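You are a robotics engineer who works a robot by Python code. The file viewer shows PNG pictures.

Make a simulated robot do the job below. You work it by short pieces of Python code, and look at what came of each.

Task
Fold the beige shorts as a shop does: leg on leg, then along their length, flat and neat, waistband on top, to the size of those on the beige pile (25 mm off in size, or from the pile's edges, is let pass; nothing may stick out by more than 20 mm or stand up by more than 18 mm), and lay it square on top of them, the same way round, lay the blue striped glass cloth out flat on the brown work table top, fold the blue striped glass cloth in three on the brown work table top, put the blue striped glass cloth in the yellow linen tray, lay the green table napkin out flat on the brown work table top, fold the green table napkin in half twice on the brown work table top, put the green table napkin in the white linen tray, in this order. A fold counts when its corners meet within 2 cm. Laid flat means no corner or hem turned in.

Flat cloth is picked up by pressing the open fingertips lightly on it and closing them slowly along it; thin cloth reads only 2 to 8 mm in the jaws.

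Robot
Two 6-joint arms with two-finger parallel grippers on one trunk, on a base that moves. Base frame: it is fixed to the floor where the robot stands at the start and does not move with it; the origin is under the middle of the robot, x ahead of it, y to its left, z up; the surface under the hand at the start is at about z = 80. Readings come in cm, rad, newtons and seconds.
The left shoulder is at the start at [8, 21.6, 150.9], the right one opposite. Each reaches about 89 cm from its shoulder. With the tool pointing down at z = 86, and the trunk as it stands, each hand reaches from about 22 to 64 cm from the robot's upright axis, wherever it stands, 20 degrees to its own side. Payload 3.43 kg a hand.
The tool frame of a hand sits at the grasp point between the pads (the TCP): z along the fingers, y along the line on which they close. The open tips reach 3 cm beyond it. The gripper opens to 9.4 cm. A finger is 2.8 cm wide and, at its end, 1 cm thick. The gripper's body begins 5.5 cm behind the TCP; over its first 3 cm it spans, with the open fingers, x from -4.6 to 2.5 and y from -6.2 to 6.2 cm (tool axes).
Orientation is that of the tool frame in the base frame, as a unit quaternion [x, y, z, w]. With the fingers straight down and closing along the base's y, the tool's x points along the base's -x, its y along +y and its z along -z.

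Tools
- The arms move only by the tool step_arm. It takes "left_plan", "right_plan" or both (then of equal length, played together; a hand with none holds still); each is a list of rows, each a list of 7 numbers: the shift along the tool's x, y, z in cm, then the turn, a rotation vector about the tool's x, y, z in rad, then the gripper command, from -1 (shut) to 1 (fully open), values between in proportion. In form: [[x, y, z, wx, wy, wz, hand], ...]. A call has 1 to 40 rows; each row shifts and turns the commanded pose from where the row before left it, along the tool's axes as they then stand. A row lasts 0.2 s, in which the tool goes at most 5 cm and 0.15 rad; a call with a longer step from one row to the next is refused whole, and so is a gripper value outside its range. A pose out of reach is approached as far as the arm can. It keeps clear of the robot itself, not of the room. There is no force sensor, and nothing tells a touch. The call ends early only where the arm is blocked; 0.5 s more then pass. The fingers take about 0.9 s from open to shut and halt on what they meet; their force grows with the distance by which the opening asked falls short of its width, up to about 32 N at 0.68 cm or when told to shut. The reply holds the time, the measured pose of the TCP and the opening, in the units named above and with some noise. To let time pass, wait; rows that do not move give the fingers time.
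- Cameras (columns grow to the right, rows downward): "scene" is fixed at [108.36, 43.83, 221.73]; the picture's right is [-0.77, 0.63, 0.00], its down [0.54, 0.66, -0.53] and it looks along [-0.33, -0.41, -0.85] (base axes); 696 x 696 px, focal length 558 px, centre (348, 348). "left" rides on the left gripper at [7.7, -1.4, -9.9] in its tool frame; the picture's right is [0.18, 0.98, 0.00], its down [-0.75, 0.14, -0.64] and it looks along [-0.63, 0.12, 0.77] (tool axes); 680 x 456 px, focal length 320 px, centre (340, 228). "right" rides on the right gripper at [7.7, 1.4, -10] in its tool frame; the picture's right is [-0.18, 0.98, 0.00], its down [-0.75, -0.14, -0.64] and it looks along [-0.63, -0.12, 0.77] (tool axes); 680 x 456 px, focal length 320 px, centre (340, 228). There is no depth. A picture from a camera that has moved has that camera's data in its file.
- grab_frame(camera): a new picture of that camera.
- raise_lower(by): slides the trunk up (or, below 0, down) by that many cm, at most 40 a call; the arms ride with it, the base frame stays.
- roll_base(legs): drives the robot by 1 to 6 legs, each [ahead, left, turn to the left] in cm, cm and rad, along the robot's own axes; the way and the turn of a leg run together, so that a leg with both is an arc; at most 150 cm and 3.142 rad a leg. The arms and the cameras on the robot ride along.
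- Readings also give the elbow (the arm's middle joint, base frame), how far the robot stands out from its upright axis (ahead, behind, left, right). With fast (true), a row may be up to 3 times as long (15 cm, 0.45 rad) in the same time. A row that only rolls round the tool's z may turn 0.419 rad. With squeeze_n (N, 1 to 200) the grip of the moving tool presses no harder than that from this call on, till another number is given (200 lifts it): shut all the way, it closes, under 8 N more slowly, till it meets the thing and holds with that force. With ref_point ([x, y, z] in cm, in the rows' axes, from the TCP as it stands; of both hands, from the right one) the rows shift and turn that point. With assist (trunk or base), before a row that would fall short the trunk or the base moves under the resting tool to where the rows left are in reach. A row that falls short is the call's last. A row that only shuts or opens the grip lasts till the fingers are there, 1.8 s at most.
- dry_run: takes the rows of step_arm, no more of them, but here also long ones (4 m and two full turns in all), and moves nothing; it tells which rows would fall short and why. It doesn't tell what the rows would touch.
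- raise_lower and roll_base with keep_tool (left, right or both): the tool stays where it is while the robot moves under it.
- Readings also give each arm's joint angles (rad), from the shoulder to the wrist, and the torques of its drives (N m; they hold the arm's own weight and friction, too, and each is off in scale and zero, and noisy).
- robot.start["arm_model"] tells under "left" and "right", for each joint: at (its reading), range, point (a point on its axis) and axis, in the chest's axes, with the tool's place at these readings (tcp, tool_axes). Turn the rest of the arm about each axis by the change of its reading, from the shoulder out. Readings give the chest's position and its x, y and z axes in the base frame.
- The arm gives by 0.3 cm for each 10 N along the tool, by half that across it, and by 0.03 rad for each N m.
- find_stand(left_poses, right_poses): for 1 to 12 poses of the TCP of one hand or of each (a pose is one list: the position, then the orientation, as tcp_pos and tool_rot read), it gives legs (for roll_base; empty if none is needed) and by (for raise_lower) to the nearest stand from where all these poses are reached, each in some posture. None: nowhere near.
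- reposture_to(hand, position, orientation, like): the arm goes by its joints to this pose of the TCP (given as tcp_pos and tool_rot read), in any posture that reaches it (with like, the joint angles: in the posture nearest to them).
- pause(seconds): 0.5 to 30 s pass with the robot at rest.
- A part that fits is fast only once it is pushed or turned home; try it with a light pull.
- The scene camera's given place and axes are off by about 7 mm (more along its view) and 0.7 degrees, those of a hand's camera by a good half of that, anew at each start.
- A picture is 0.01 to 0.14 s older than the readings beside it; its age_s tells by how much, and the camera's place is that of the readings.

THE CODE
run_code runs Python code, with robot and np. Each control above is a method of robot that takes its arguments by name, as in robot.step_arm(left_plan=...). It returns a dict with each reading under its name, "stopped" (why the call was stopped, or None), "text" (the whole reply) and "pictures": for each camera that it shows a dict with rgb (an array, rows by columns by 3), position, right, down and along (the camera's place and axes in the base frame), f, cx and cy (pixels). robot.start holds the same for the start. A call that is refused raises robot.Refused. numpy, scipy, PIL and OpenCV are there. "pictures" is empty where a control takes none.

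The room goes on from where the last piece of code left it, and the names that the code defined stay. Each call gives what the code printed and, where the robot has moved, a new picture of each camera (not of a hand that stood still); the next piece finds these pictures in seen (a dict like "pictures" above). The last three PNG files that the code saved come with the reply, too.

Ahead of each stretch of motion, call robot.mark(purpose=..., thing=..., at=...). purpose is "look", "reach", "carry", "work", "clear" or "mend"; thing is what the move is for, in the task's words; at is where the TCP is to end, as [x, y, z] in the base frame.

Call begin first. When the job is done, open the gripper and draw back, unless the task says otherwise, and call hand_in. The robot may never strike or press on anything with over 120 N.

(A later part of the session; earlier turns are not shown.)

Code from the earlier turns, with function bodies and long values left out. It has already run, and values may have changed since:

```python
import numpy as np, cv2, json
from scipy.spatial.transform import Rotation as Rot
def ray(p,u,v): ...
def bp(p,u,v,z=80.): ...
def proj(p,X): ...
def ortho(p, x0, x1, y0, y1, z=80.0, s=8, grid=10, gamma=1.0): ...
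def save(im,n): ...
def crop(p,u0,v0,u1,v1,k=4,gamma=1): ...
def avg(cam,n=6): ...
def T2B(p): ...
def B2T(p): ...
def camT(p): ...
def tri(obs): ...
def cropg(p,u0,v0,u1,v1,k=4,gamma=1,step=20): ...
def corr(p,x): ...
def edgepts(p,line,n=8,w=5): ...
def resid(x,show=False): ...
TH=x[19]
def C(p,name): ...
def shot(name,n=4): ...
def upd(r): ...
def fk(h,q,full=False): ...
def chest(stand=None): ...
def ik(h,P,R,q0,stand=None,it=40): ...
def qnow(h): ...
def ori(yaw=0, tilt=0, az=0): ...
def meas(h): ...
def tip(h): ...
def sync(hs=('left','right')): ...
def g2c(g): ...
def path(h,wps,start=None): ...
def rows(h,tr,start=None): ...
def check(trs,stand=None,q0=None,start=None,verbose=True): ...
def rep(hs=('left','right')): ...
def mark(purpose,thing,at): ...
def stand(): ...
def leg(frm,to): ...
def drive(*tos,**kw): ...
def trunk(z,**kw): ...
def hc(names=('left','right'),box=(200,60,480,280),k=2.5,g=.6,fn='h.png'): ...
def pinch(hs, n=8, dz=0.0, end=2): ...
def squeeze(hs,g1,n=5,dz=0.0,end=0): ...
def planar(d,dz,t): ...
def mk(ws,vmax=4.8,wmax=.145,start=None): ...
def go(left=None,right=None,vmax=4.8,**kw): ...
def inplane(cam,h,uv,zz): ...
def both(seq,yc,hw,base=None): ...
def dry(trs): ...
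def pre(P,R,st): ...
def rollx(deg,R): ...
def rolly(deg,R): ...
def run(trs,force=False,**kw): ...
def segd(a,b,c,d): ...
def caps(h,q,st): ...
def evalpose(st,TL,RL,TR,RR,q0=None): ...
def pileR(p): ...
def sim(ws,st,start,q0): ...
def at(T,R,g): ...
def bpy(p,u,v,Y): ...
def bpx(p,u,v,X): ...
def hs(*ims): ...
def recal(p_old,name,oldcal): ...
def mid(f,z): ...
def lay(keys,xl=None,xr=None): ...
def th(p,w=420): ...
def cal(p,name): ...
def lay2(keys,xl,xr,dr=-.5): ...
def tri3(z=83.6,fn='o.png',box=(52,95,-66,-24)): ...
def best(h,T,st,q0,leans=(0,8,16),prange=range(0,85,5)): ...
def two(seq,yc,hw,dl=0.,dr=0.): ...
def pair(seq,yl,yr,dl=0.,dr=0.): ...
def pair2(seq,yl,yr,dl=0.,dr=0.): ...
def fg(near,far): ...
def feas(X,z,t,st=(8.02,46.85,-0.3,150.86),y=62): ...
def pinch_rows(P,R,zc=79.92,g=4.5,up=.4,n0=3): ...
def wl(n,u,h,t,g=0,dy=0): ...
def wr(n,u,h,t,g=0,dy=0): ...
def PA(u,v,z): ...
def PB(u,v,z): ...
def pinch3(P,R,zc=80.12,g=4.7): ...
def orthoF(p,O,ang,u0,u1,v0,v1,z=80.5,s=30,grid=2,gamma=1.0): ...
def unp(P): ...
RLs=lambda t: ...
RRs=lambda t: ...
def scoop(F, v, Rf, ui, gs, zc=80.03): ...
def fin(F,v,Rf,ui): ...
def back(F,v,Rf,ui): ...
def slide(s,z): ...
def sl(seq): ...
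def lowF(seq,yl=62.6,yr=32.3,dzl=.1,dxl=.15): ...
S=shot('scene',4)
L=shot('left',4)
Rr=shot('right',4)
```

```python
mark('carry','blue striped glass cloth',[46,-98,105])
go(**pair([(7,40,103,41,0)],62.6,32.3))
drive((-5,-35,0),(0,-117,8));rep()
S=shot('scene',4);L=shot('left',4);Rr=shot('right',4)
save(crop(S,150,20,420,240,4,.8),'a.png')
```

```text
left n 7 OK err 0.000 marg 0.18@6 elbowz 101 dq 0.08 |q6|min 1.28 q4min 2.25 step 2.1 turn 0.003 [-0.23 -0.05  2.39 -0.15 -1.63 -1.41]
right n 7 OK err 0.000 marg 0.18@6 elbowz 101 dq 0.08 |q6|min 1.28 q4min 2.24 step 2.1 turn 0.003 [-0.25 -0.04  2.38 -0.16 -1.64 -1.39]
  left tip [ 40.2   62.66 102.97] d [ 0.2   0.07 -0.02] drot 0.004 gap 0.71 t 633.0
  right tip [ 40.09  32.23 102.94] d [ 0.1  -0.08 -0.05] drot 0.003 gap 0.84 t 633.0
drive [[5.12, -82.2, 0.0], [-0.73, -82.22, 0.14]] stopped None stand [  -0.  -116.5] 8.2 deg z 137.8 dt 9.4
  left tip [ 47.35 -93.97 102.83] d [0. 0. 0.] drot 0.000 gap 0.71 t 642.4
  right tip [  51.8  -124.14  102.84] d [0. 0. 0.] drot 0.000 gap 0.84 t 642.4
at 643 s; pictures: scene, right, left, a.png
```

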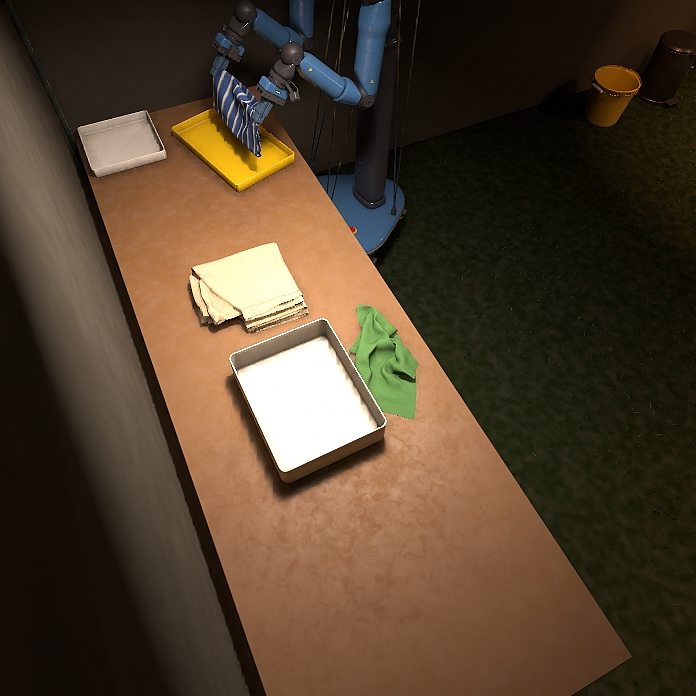

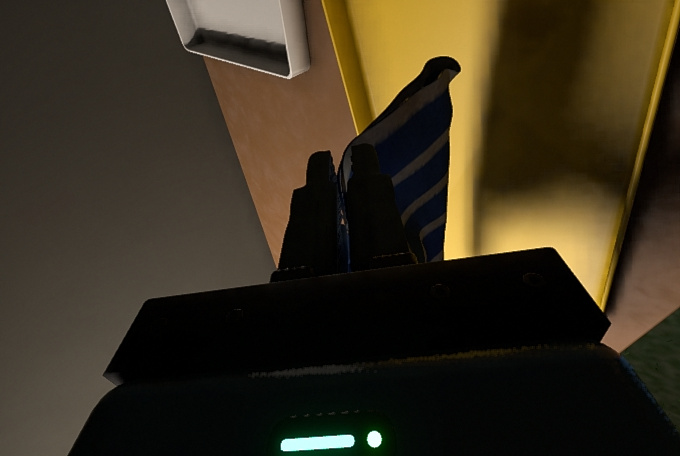

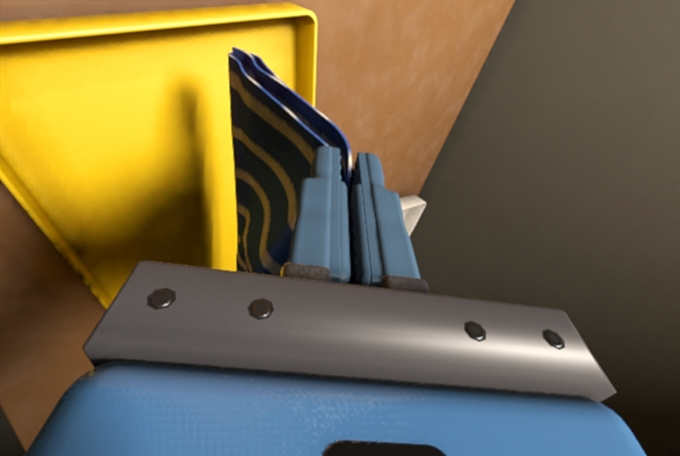

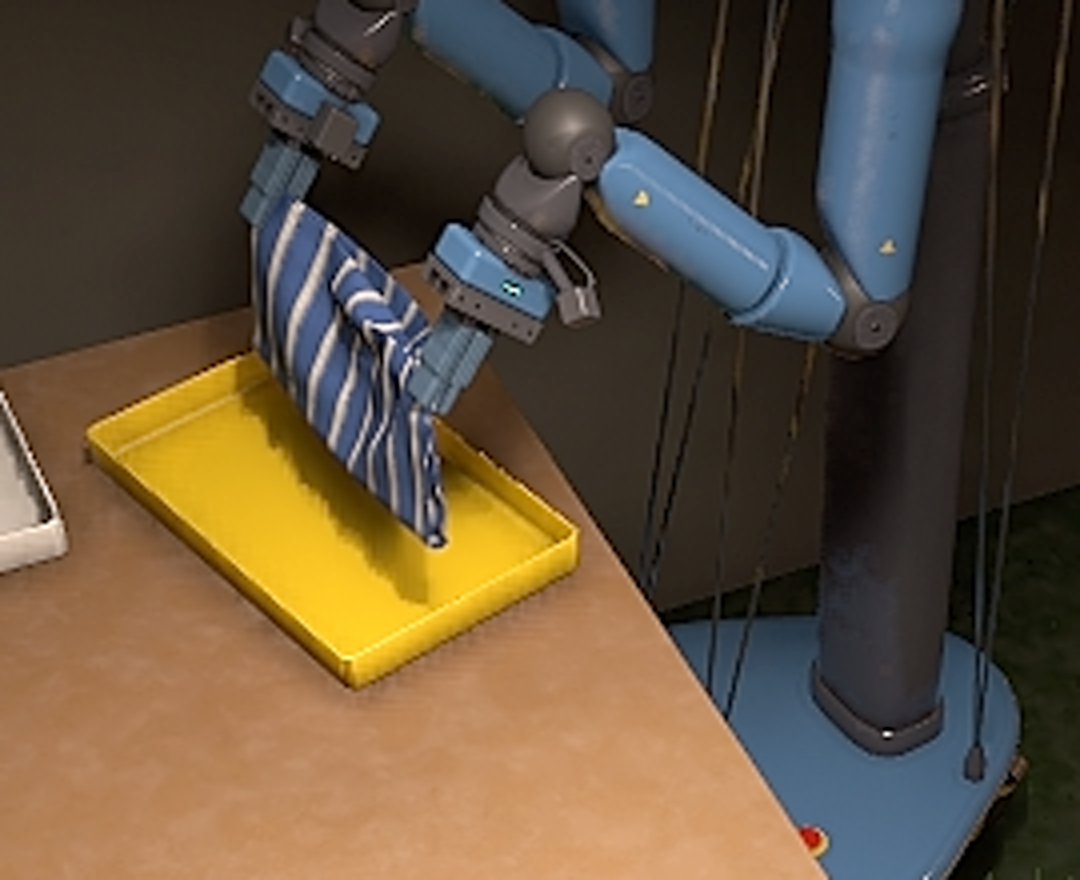

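```python
CT=np.array([52.5,-113,0]);a=np.radians(16);tu=np.array([np.cos(a),np.sin(a),0]);tv=np.array([-np.sin(a),np.cos(a),0])
uv=lambda P:(round(float((P-CT)@tu),1),round(float((P-CT)@tv),1))
for z in(83.6,84.3):
    print(z,'L',[uv(bp(L,u,v,z)) for u,v in((316,20),(315,100),(300,13),(0,38),(2,182),(104,303))])
    print(z,'R',[uv(bp(Rr,u,v,z)) for u,v in((322,2),(356,130),(679,2),(605,303))])
print('cloth bottom',tri([(S,259,156),(L,236,48)]))
save(hs(orthoF(L,CT,16,-18,18,-5,26,83.6,20,5,.8),orthoF(Rr,CT,16,-18,18,-26,15,83.6,20,5,.7)),'a.png')
```

```text
83.6 L [(13.6, 21.0), (13.8, 13.2), (11.8, 21.6), (-9.1, 21.8), (-13.4, 13.3), (-13.2, -2.5)]
83.6 R [(13.7, -17.7), (13.8, -4.0), (-13.2, -11.7), (-13.3, 13.9)]
84.3 L [(13.1, 21.1), (13.2, 13.6), (11.3, 21.8), (-9.1, 21.9), (-13.3, 13.7), (-13.1, -1.7)]
84.3 R [(13.0, -17.7), (13.1, -4.3), (-13.2, -11.8), (-13.3, 13.2)]
cloth bottom (array([ 48.73, -91.73,  90.15]), array([0.23, 0.23]))
at 643 s; pictures: a.png
```

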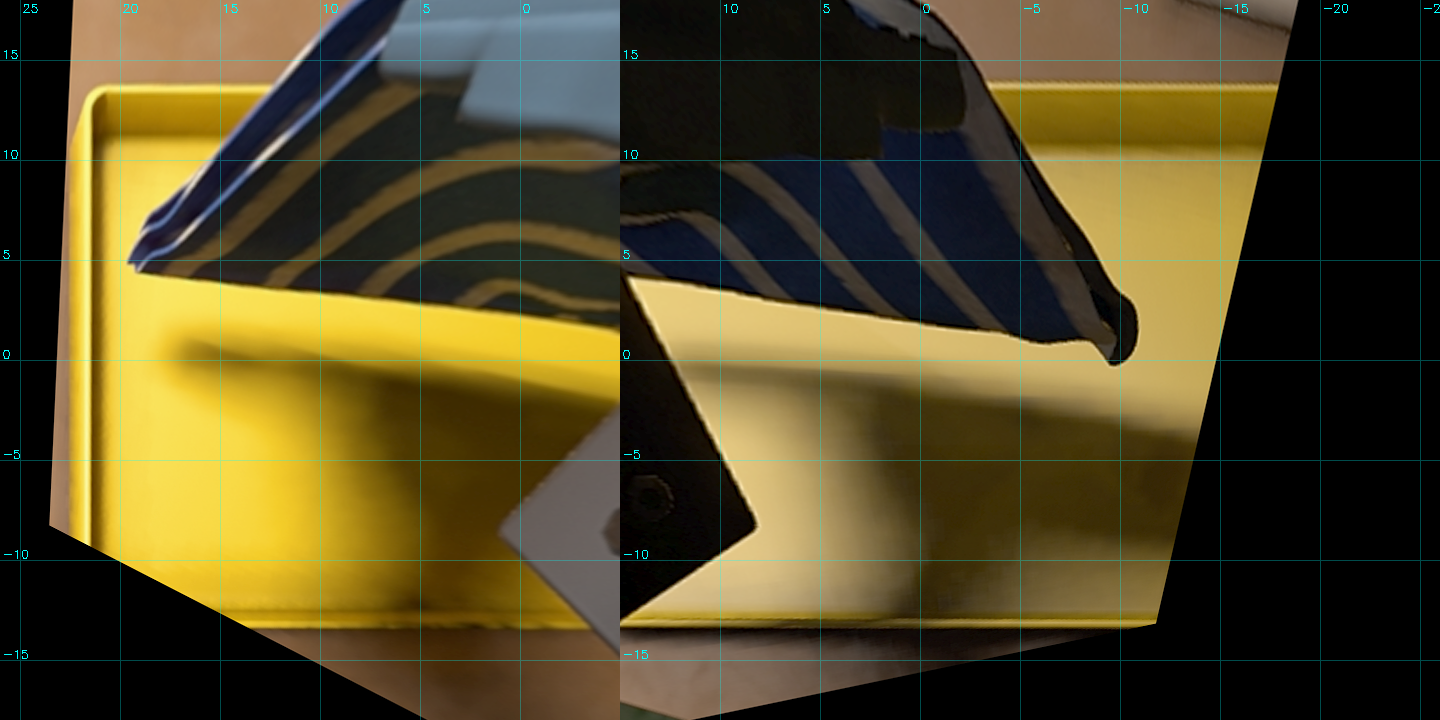

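```python
def tr(seq,hw=15.15):
    return dict(left=[(n,CT+u*tu+hw*tv+[0,0,z],ori(-74,t,16),g) for n,u,z,t,g in seq],right=[(n,CT+u*tu-hw*tv+[0,0,z],ori(106,t,16),g) for n,u,z,t,g in seq])
mark('carry','blue striped glass cloth',CT-6*tu+15*tv+[0,0,84.7])
go(**tr([(7,6.8,98,37,0),(4,7.8,93.9,35,0),(3,4.0,92.2,35,0),(3,0.5,89.4,35,0),(3,-2.7,85.6,35,0),(3,-4.5,82.7,35,0)]))
S=shot('scene',4);L=shot('left',4);Rr=shot('right',4)
save(hs(orthoF(L,CT,16,-15,15,5,24,81,28,5,.8),orthoF(Rr,CT,16,-15,15,-24,-5,81,28,5,.6)),'a.png')
```

```text
left n 23 OK err 0.001 marg 0.20@0 elbowz 101 dq 0.07 |q6|min 1.20 q4min 1.90 step 1.8 turn 0.026 [-0.49 -0.21  1.91 -0.37 -1.2  -0.9 ]
right n 23 OK err 0.001 marg 0.21@0 elbowz 101 dq 0.09 |q6|min 1.10 q4min 1.82 step 2.5 turn 0.026 [-0.   -0.19  1.89  0.09 -1.1  -1.72]
  left tip [ 43.92 -99.41  82.8 ] d [-0.07  0.28  0.11] drot 0.005 gap 0.7 t 648.1
  right tip [  52.21 -128.73   82.76] d [-0.13  0.07  0.06] drot 0.003 gap 0.84 t 648.1
at 649 s; pictures: scene, right, left, a.png
```

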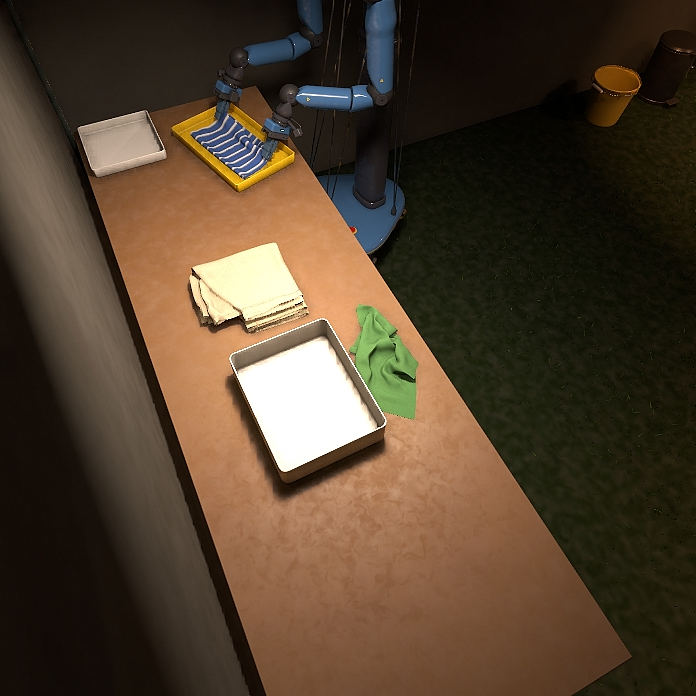

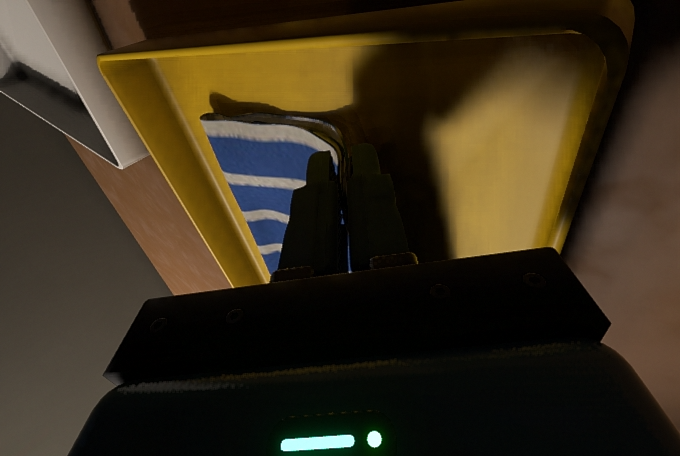

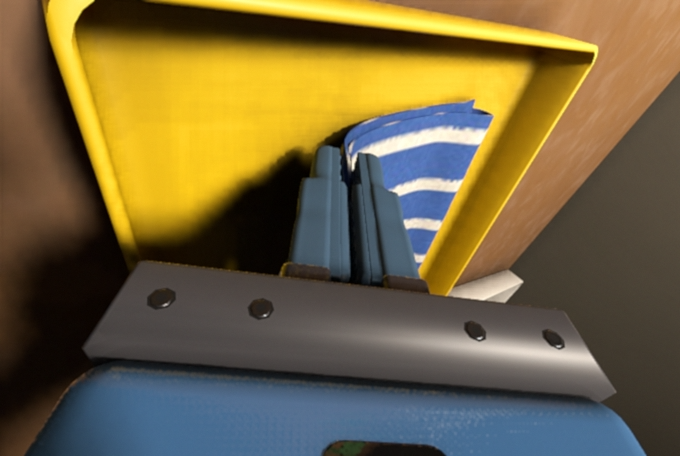

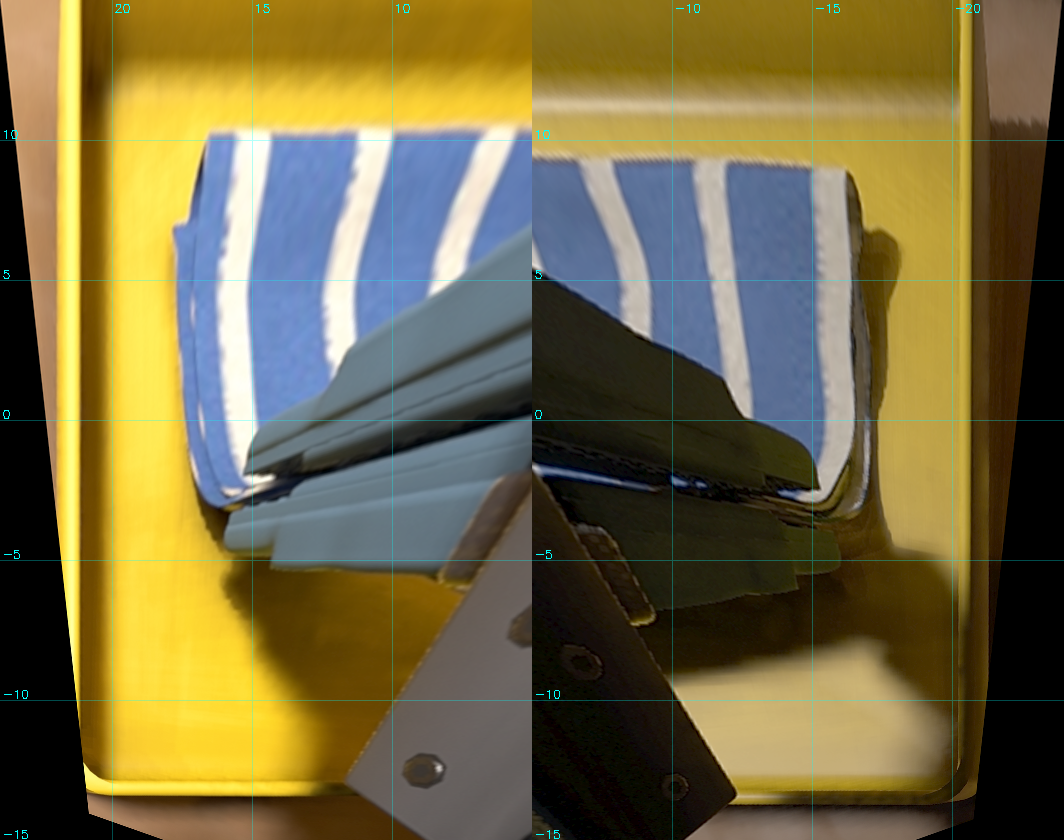

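```python
mark('clear','blue striped glass cloth',CT-5*tu+15*tv+[0,0,95])
go(**tr([(3,-4.8,82.9,35,3.5),(1,-5.0,82.9,34,3.5),(4,-7.6,82.9,24,3.5),(3,-9.0,84.8,17,3.5),(4,-5,91,8,3.5)]))
S=shot('scene',6);L=shot('left',4);Rr=shot('right',4)
save(hs(orthoF(L,CT,16,-15,15,3,24,81,28,5,.8),orthoF(Rr,CT,16,-15,15,-24,-3,81,28,5,.6)),'a.png');save(crop(S,160,80,320,200,7,.8),'b.png')
```

```text
left n 15 OK err 0.000 marg 0.05@14 elbowz 101 dq 0.11 |q6|min 1.21 q4min 1.91 step 2.6 turn 0.047 [-0.33  0.09  2.   -0.07 -1.96 -1.13]
right n 15 OK err 0.001 marg 0.08@14 elbowz 101 dq 0.11 |q6|min 1.10 q4min 1.89 step 2.6 turn 0.047 [-0.03  0.14  1.93  0.02 -1.93 -1.67]
  left tip [ 43.41 -99.53  91.2 ] d [-0.12  0.29  0.2 ] drot 0.006 gap 3.46 t 657.1
  right tip [  51.73 -128.82   91.14] d [-0.14  0.12  0.14] drot 0.003 gap 3.5 t 657.1
at 657 s; pictures: scene, right, left, a.png, b.png
```

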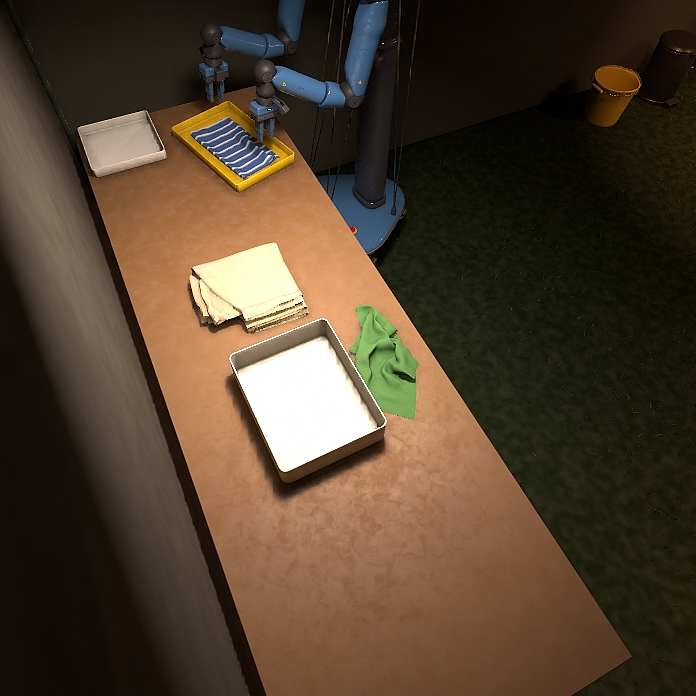

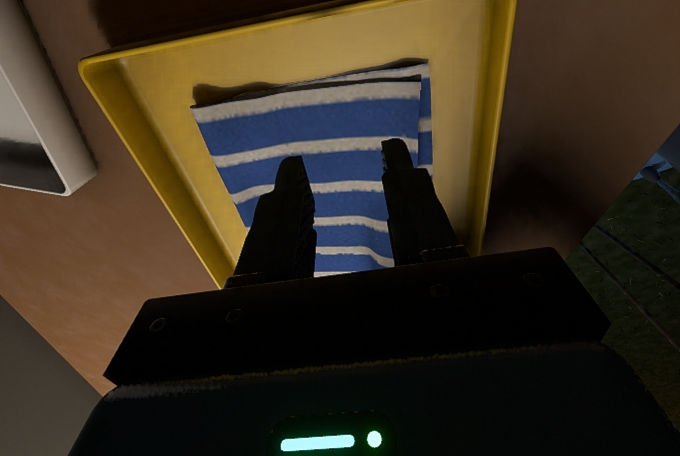

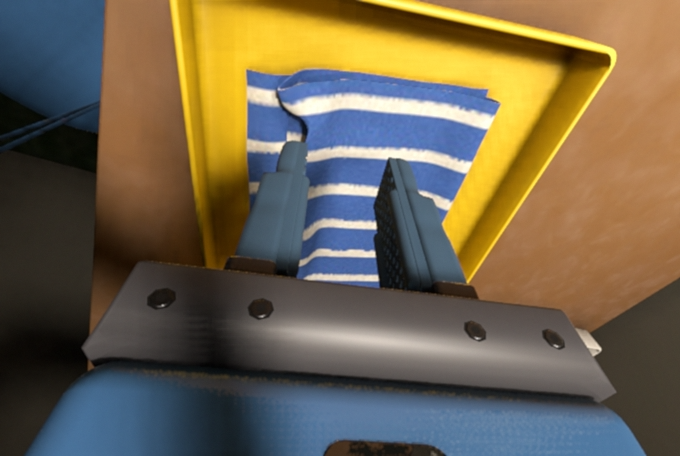

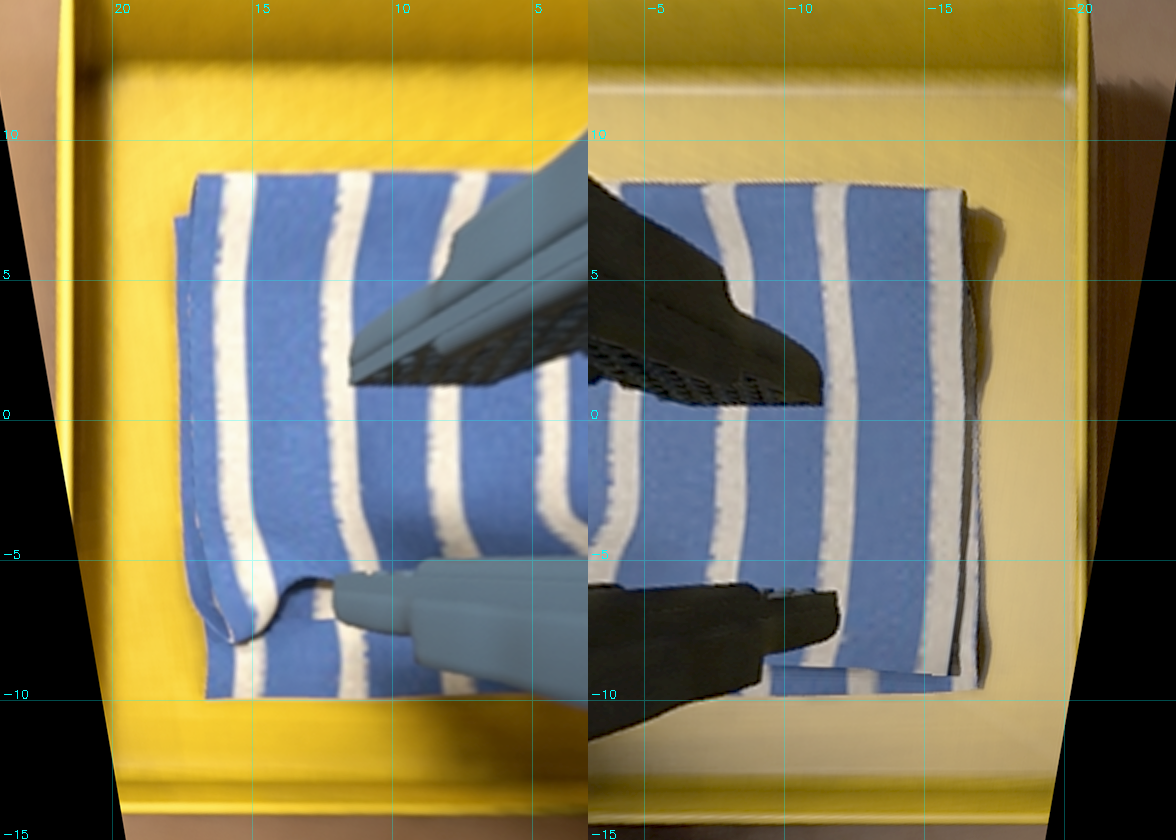

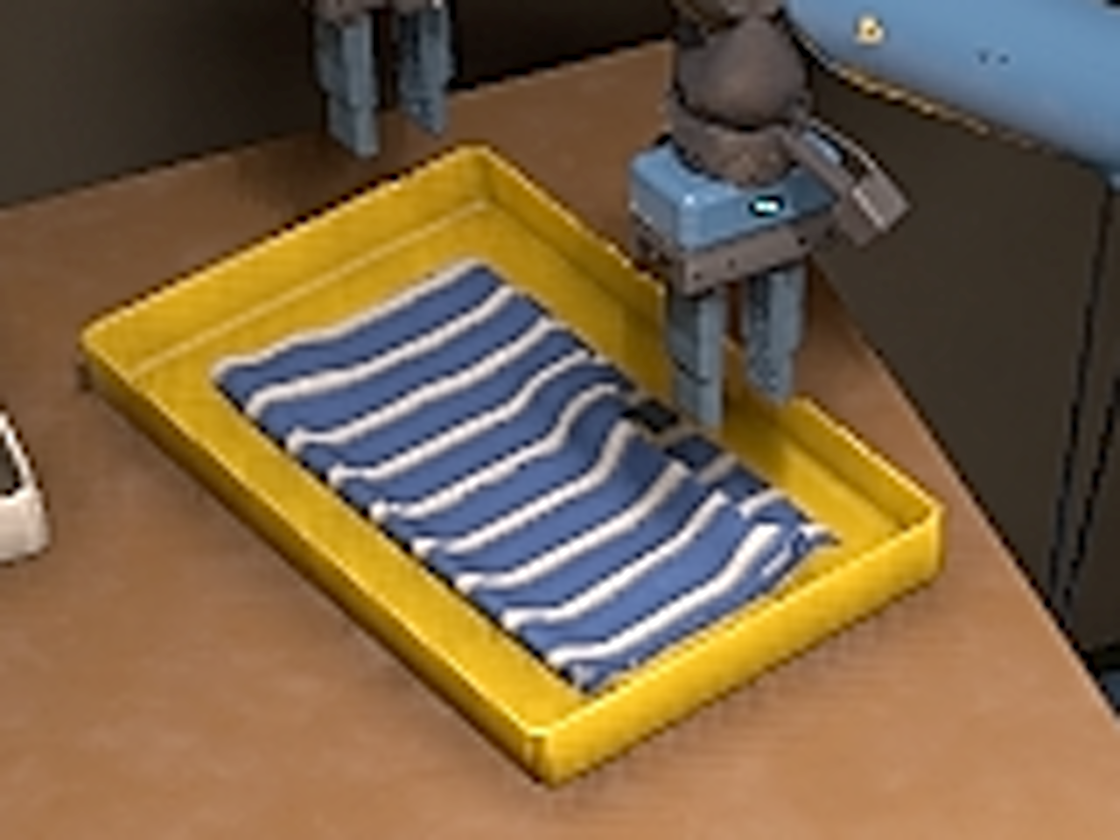

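```python
L=shot('left',8);save(cropg(L,230,50,380,230,6,.9,10),'a.png');save(cropg(S,215,125,290,190,14,.8,10),'b.png');save(crop(shot('right',6),300,130,460,290,6,.6),'c.png')
print(uv(L['position']),L['position'][2])
```

```text
(-8.3, 23.0) 103.71351458459742
at 657 s; pictures: a.png, b.png, c.png
```

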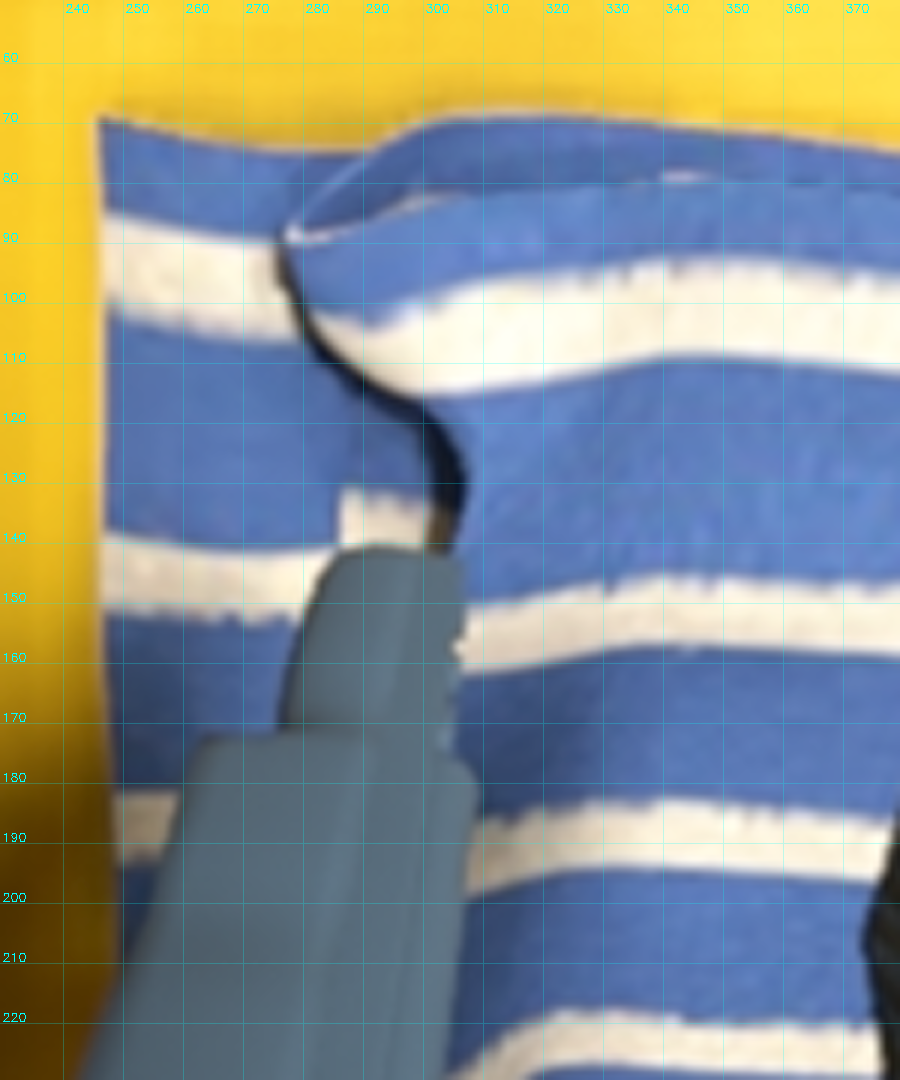

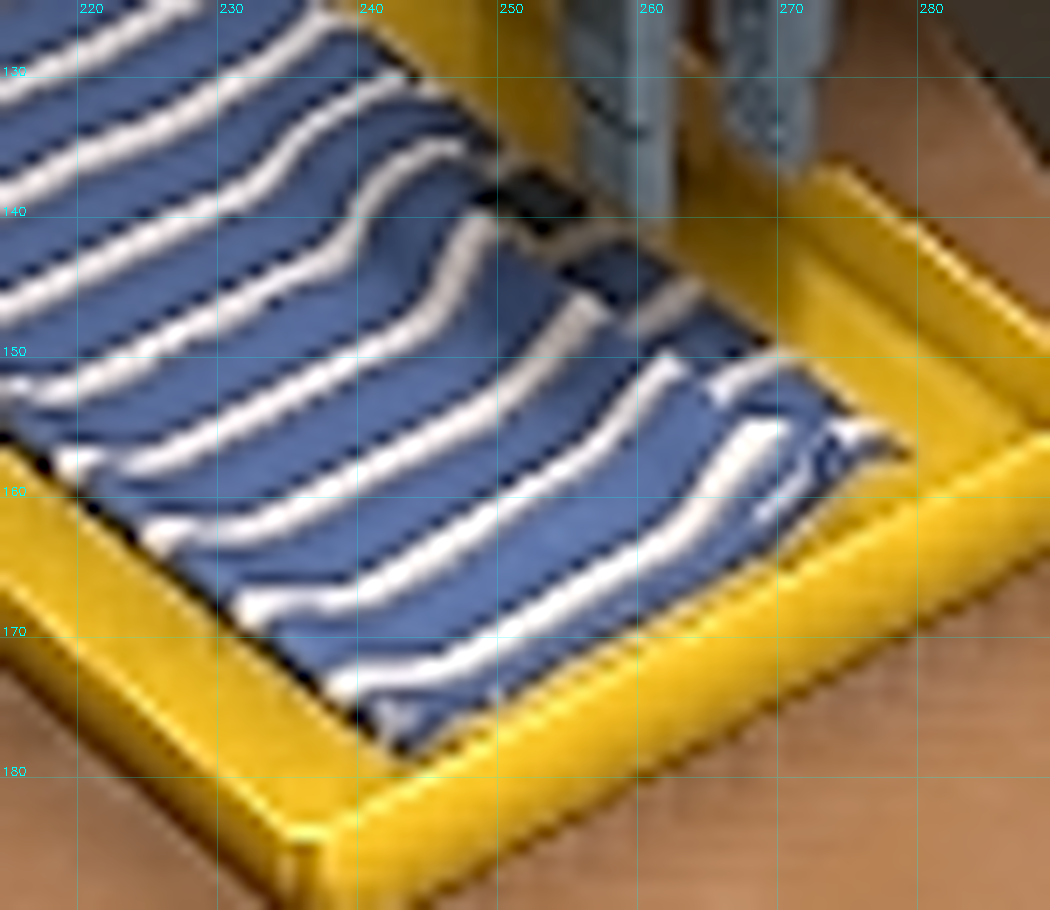

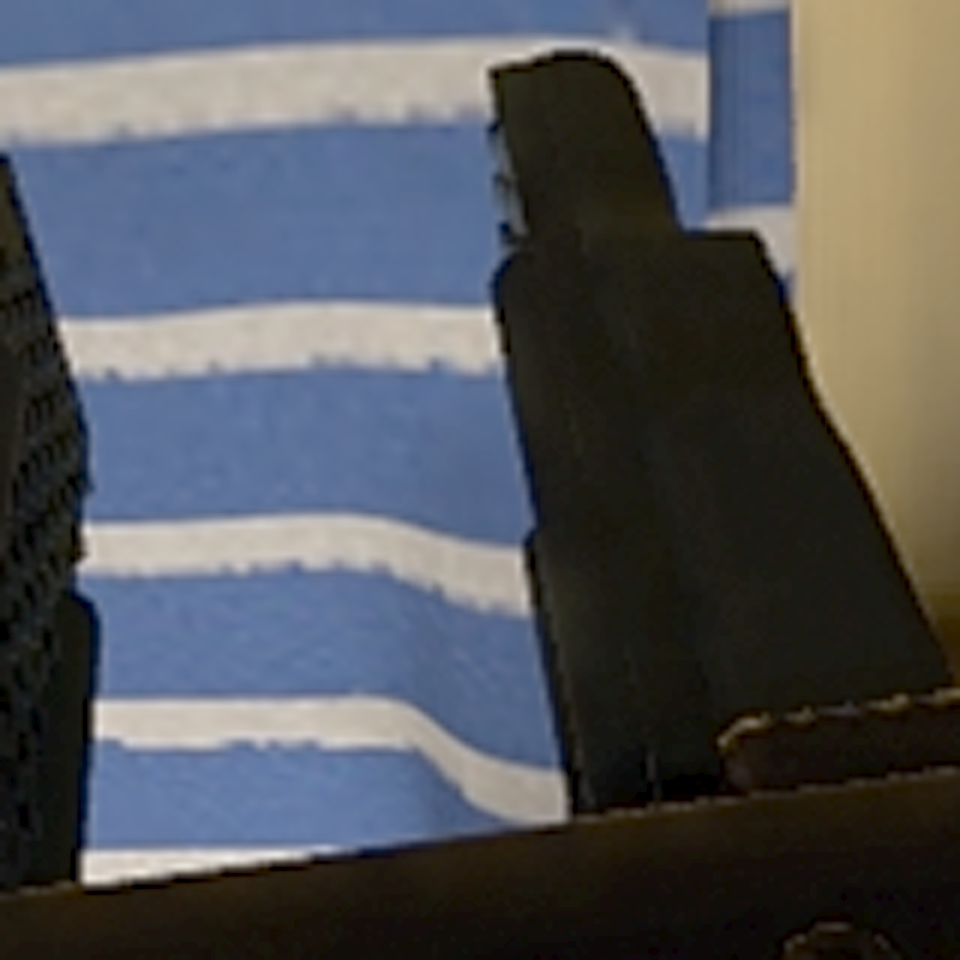

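```python
for nm,s,l in(('tail',(279.7,157),(246,69)),('top',(274,154.8),(277,89)),('ridge s1',(269,155),(291,108)),('ridge s2',(262.5,150.3),(305,156)),('far apex',(241,177.5),(499,101))):
    P,r=tri([(S,*s),(L,*l)]);print(nm,uv(P),P[2],r)
```

```text
tail (-9.9, 16.5) 80.57 [0.12 0.12]
top (-7.8, 16.0) 82.28 [0.19 0.19]
ridge s1 (-6.7, 14.6) 81.82 [0.36 0.36]
ridge s2 (-5.7, 11.8) 82.86 [0.15 0.15]
far apex (8.5, 17.1) 81.31 [0.1 0.1]
at 657 s; pictures: none, as the robot has not moved
```

```python
PT=lambda u,v,z: CT+u*tu+v*tv+[0,0,z]
RT=ori(-74,0,16)
mark('mend','blue striped glass cloth',PT(-8,12.6,84.4))
go(left=[(5,PT(-5.6,12.5,84.5),RT,4.5),(3,PT(-5.6,12.5,81.6),None,4.5),(6,PT(-6.8,12.5,81.55),None,.7),(3,PT(-6.9,12.5,81.55),None,0)])
S=shot('scene',6);L=shot('left',6)
save(orthoF(L,CT,16,-15,15,3,24,81,36,2,.9),'a.png');save(crop(L,230,70,450,230,5,.8),'b.png')
```

```text
left n 17 BAD err 7.343 marg -1.29@11 elbowz -112 dq 0.44 |q6|min 1.74 q4min 0.02 step 1.8 turn 0.035 [ 2.39  0.66  0.02 -0.06 -2.8  -4.05]
Traceback (most recent call last):
  File "code222", line 4, in <module>
    go(left=[(5,PT(-5.6,12.5,84.5),RT,4.5),(3,PT(-5.6,12.5,81.6),None,4.5),(6,PT(-6.8,12.5,81.55),None,.7),(3,PT(-6.9,12.5,81.55),None,0)])
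    ~~^^^^^^^^^^^^^^^^^^^^^^^^^^^^^^^^^^^^^^^^^^^^^^^^^^^^^^^^^^^^^^^^^^^^^^^^^^^^^^^^^^^^^^^^^^^^^^^^^^^^^^^^^^^^^^^^^^^^^^^^^^^^^^^^^^^^^
  File "code24", line 13, in go
    return run(mk({h:w for h,w in(('left',left),('right',right)) if w is not None},vmax),**kw)
  File "code55", line 3, in run
    if not check(trs) and not force: raise Exception('not reachable')
                                     ^^^^^^^^^^^^^^^^^^^^^^^^^^^^^^^^
Exception: not reachable
at 657 s; pictures: none, as the robot has not moved
```

```python
RT=Rot.from_euler('z',TH).as_matrix();rep();print(stand())
import types
used=set()
for k,f in list(globals().items()):
    if isinstance(f,types.FunctionType): used|={n for n in f.__code__.co_names if n in globals() and not callable(globals()[n]) and not isinstance(globals()[n],types.ModuleType)}
print(sorted(used))
R_tray=ori(-74,0,16)
mark('mend','blue striped glass cloth',PT(-8,12.6,84.4))
go(left=[(5,PT(-5.6,12.5,84.5),R_tray,4.5),(3,PT(-5.6,12.5,81.6),None,4.5),(6,PT(-6.8,12.5,81.55),None,.7),(3,PT(-6.9,12.5,81.55),None,0)])
S=shot('scene',6);L=shot('left',6)
save(orthoF(L,CT,16,-15,15,3,24,81,36,2,.9),'a.png');save(crop(L,230,70,450,230,5,.8),'b.png')
```

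```text
left tip [ 43.41 -99.53  91.2 ] d [-0.12  0.29  0.2 ] drot 0.006 gap 3.46 t 657.1
  right tip [  51.73 -128.82   91.14] d [-0.14  0.12  0.14] drot 0.003 gap 3.5 t 657.1
[-1.02662539e-01 -1.16328463e+02  1.42830555e-01  1.37720000e+02]
['A', 'AM', 'B', 'CAL', 'CMD', 'CT', 'GAP', 'IDX', 'L0', 'L1', 'L2', 'LIM', 'M1', 'PL', 'PR', 'R0', 'RT', 'R_DOWN', 'S0', 'ST', 'T', 'XL', 'XR', 'eu', 'ev', 'farL', 'farR', 'farS', 'keys', 'known', 'leftL', 'leftS', 'nearS', 'pL', 'pR', 'pl', 'pr', 'ps', 'q', 'robot', 'sh', 'tu', 'tv']
left n 17 OK err 0.001 marg 0.05@0 elbowz 102 dq 0.07 |q6|min 1.78 q4min 1.66 step 1.8 turn 0.035 [-0.38  0.09  1.69  0.   -1.78 -1.06]
  left tip [  42.3  -102.73   81.64] d [-0.11  0.15  0.09] drot 0.004 gap 0.23 t 662.0
at 662 s; pictures: scene, left, a.png, b.png
```

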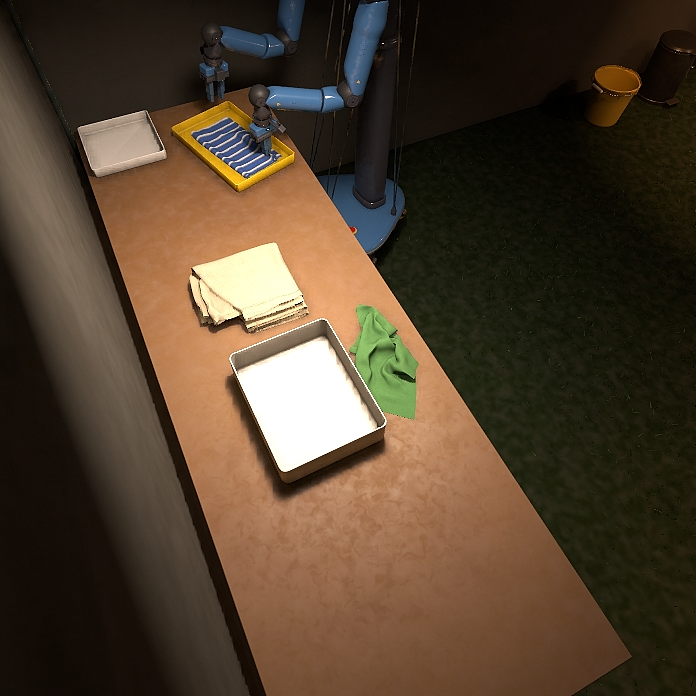

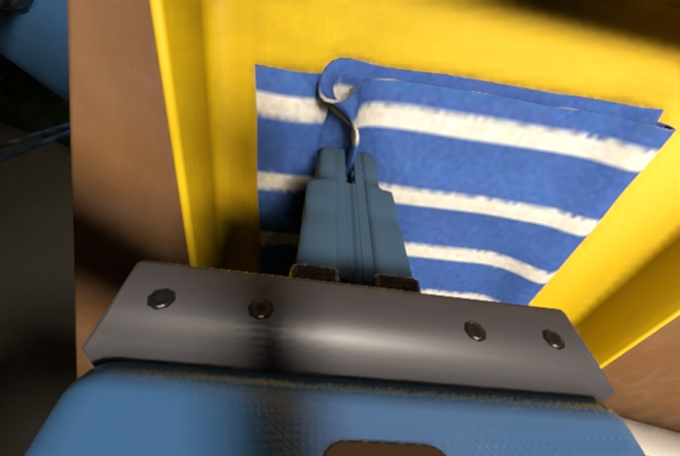

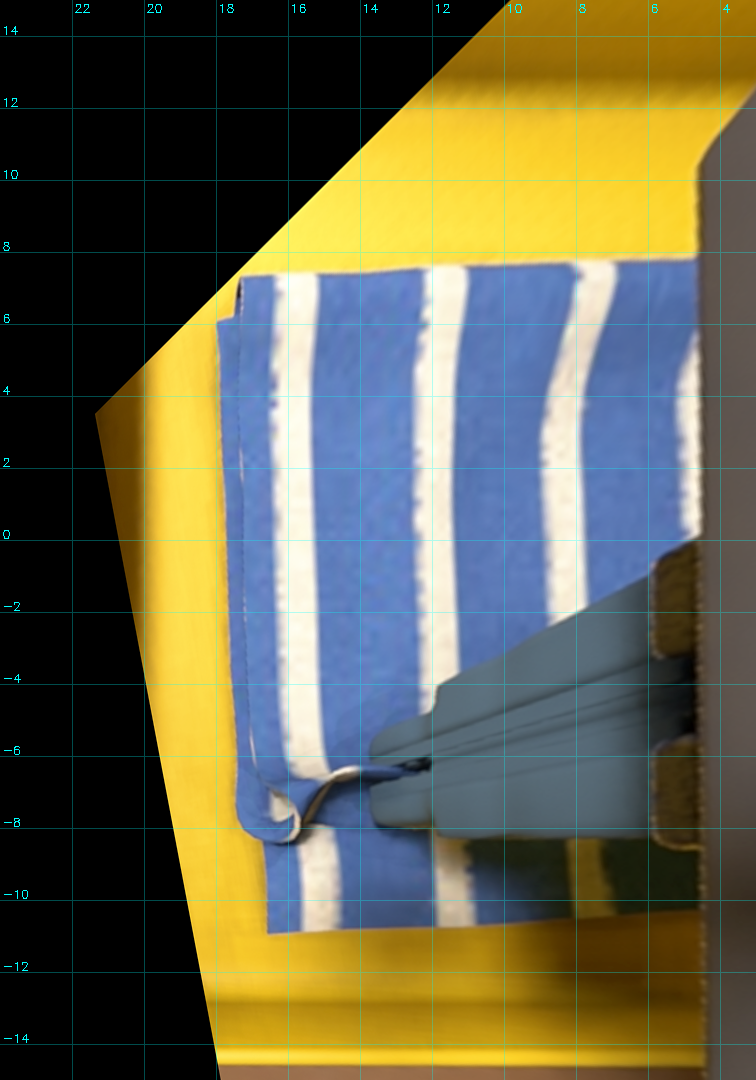

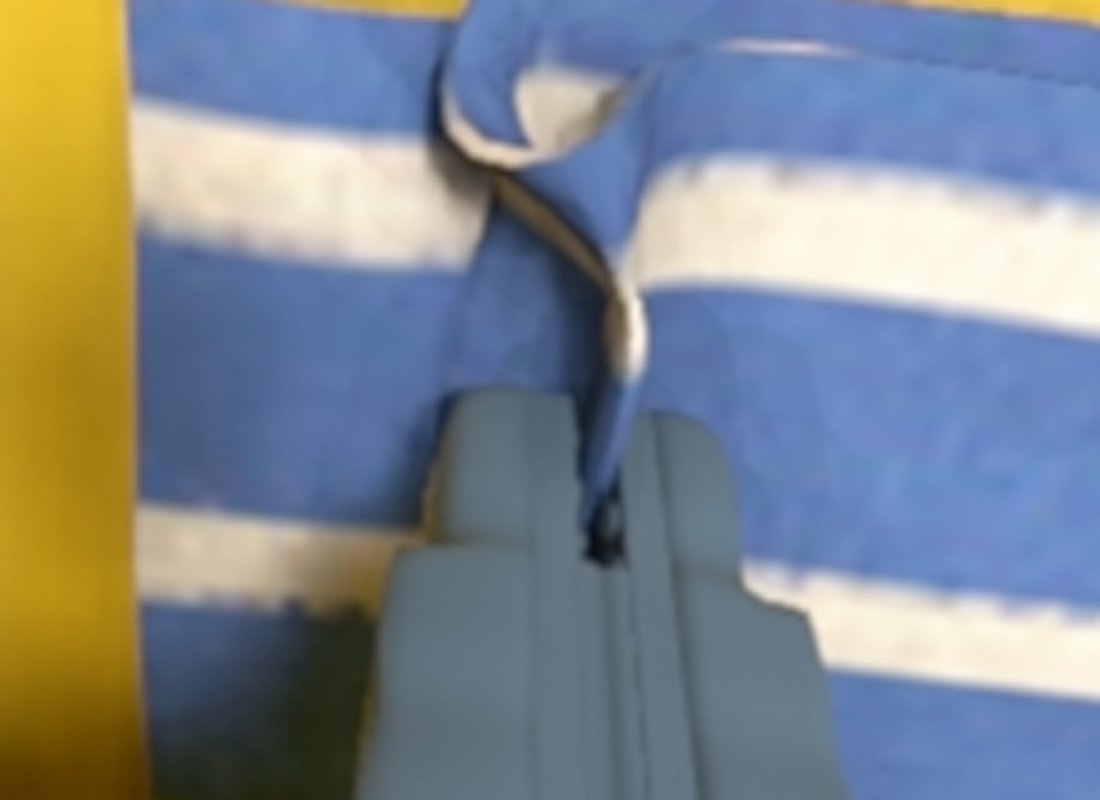

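```python
R_trayR=rollx(0,ori(106,0,16))
mark('mend','blue striped glass cloth',PT(-9.3,0,83.5))
w=dict(right=[(6,PT(-8.8,-2,86),R_trayR,0),(3,PT(-9.3,0,83),None,0)])
go(**w)
Rr=shot('right',6)
save(orthoF(Rr,CT,16,-15,5,-12,15,80.8,40,2,.7),'a.png')
```

```text
right n 9 OK err 0.000 marg 0.06@2 elbowz 102 dq 0.08 |q6|min 1.83 q4min 1.73 step 3.3 turn 0.028 [-0.43  0.1   1.73 -0.   -1.83 -1.28]
  right tip [  43.33 -115.59   83.18] d [-0.22 -0.02  0.18] drot 0.002 gap 0.03 t 664.4
at 664 s; pictures: scene, right, a.png
```

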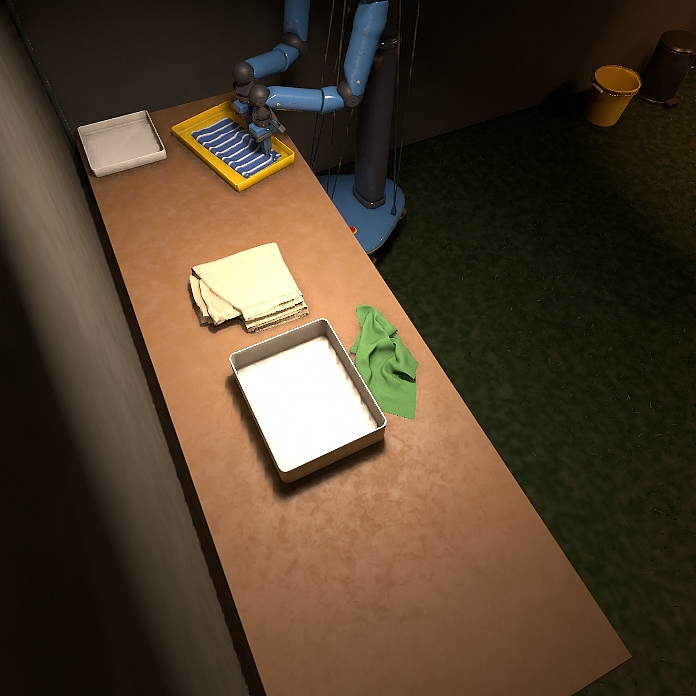

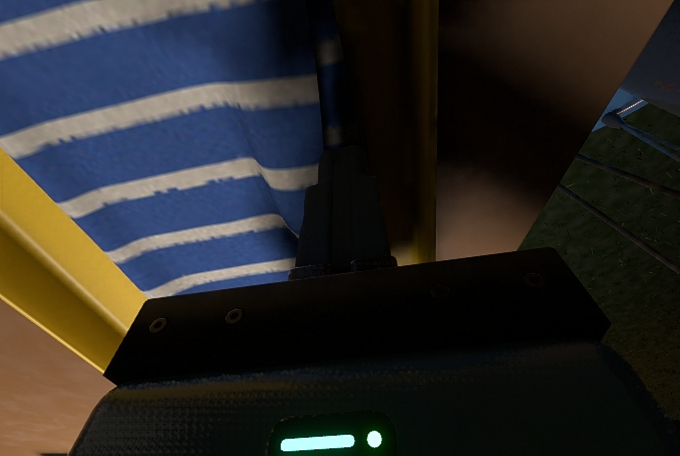

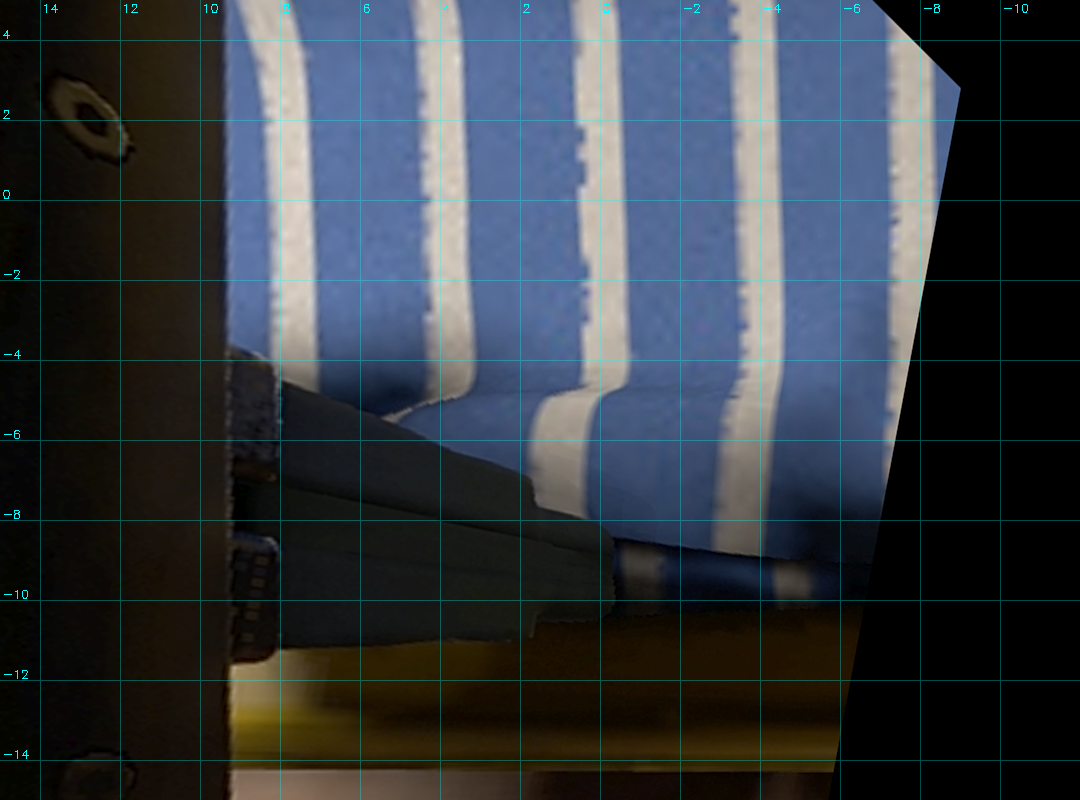

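```python
go(right=[(3,PT(-9.45,.3,80.9),None,0),(2,PT(-9.45,.3,80.3),None,0),(7,PT(-9.45,.3,80.31),None,0)],
   left=[(5,None,None,0),(6,PT(-8.7,12.6,81.7),None,0),(1,None,None,0)])
S=shot('scene',6);L=shot('left',6)
save(orthoF(L,CT,16,-15,15,3,24,81,36,2,.9),'a.png')
```

```text
left n 12 OK err 0.000 marg 0.21@10 elbowz 102 dq 0.01 |q6|min 1.78 q4min 1.69 step 0.4 turn 0.000 [-0.4   0.05  1.75  0.   -1.8  -1.03]
right n 12 OK err 0.000 marg 0.19@0 elbowz 102 dq 0.03 |q6|min 1.74 q4min 1.66 step 0.9 turn 0.000 [-0.44  0.09  1.66 -0.   -1.74 -1.27]
  left tip [  40.64 -103.24   81.74] d [-0.02  0.04  0.04] drot 0.003 gap 0.23 t 666.9
  right tip [  43.05 -115.2    80.49] d [-0.28  0.11  0.18] drot 0.002 gap 0.03 t 666.9
at 667 s; pictures: scene, right, left, a.png
```

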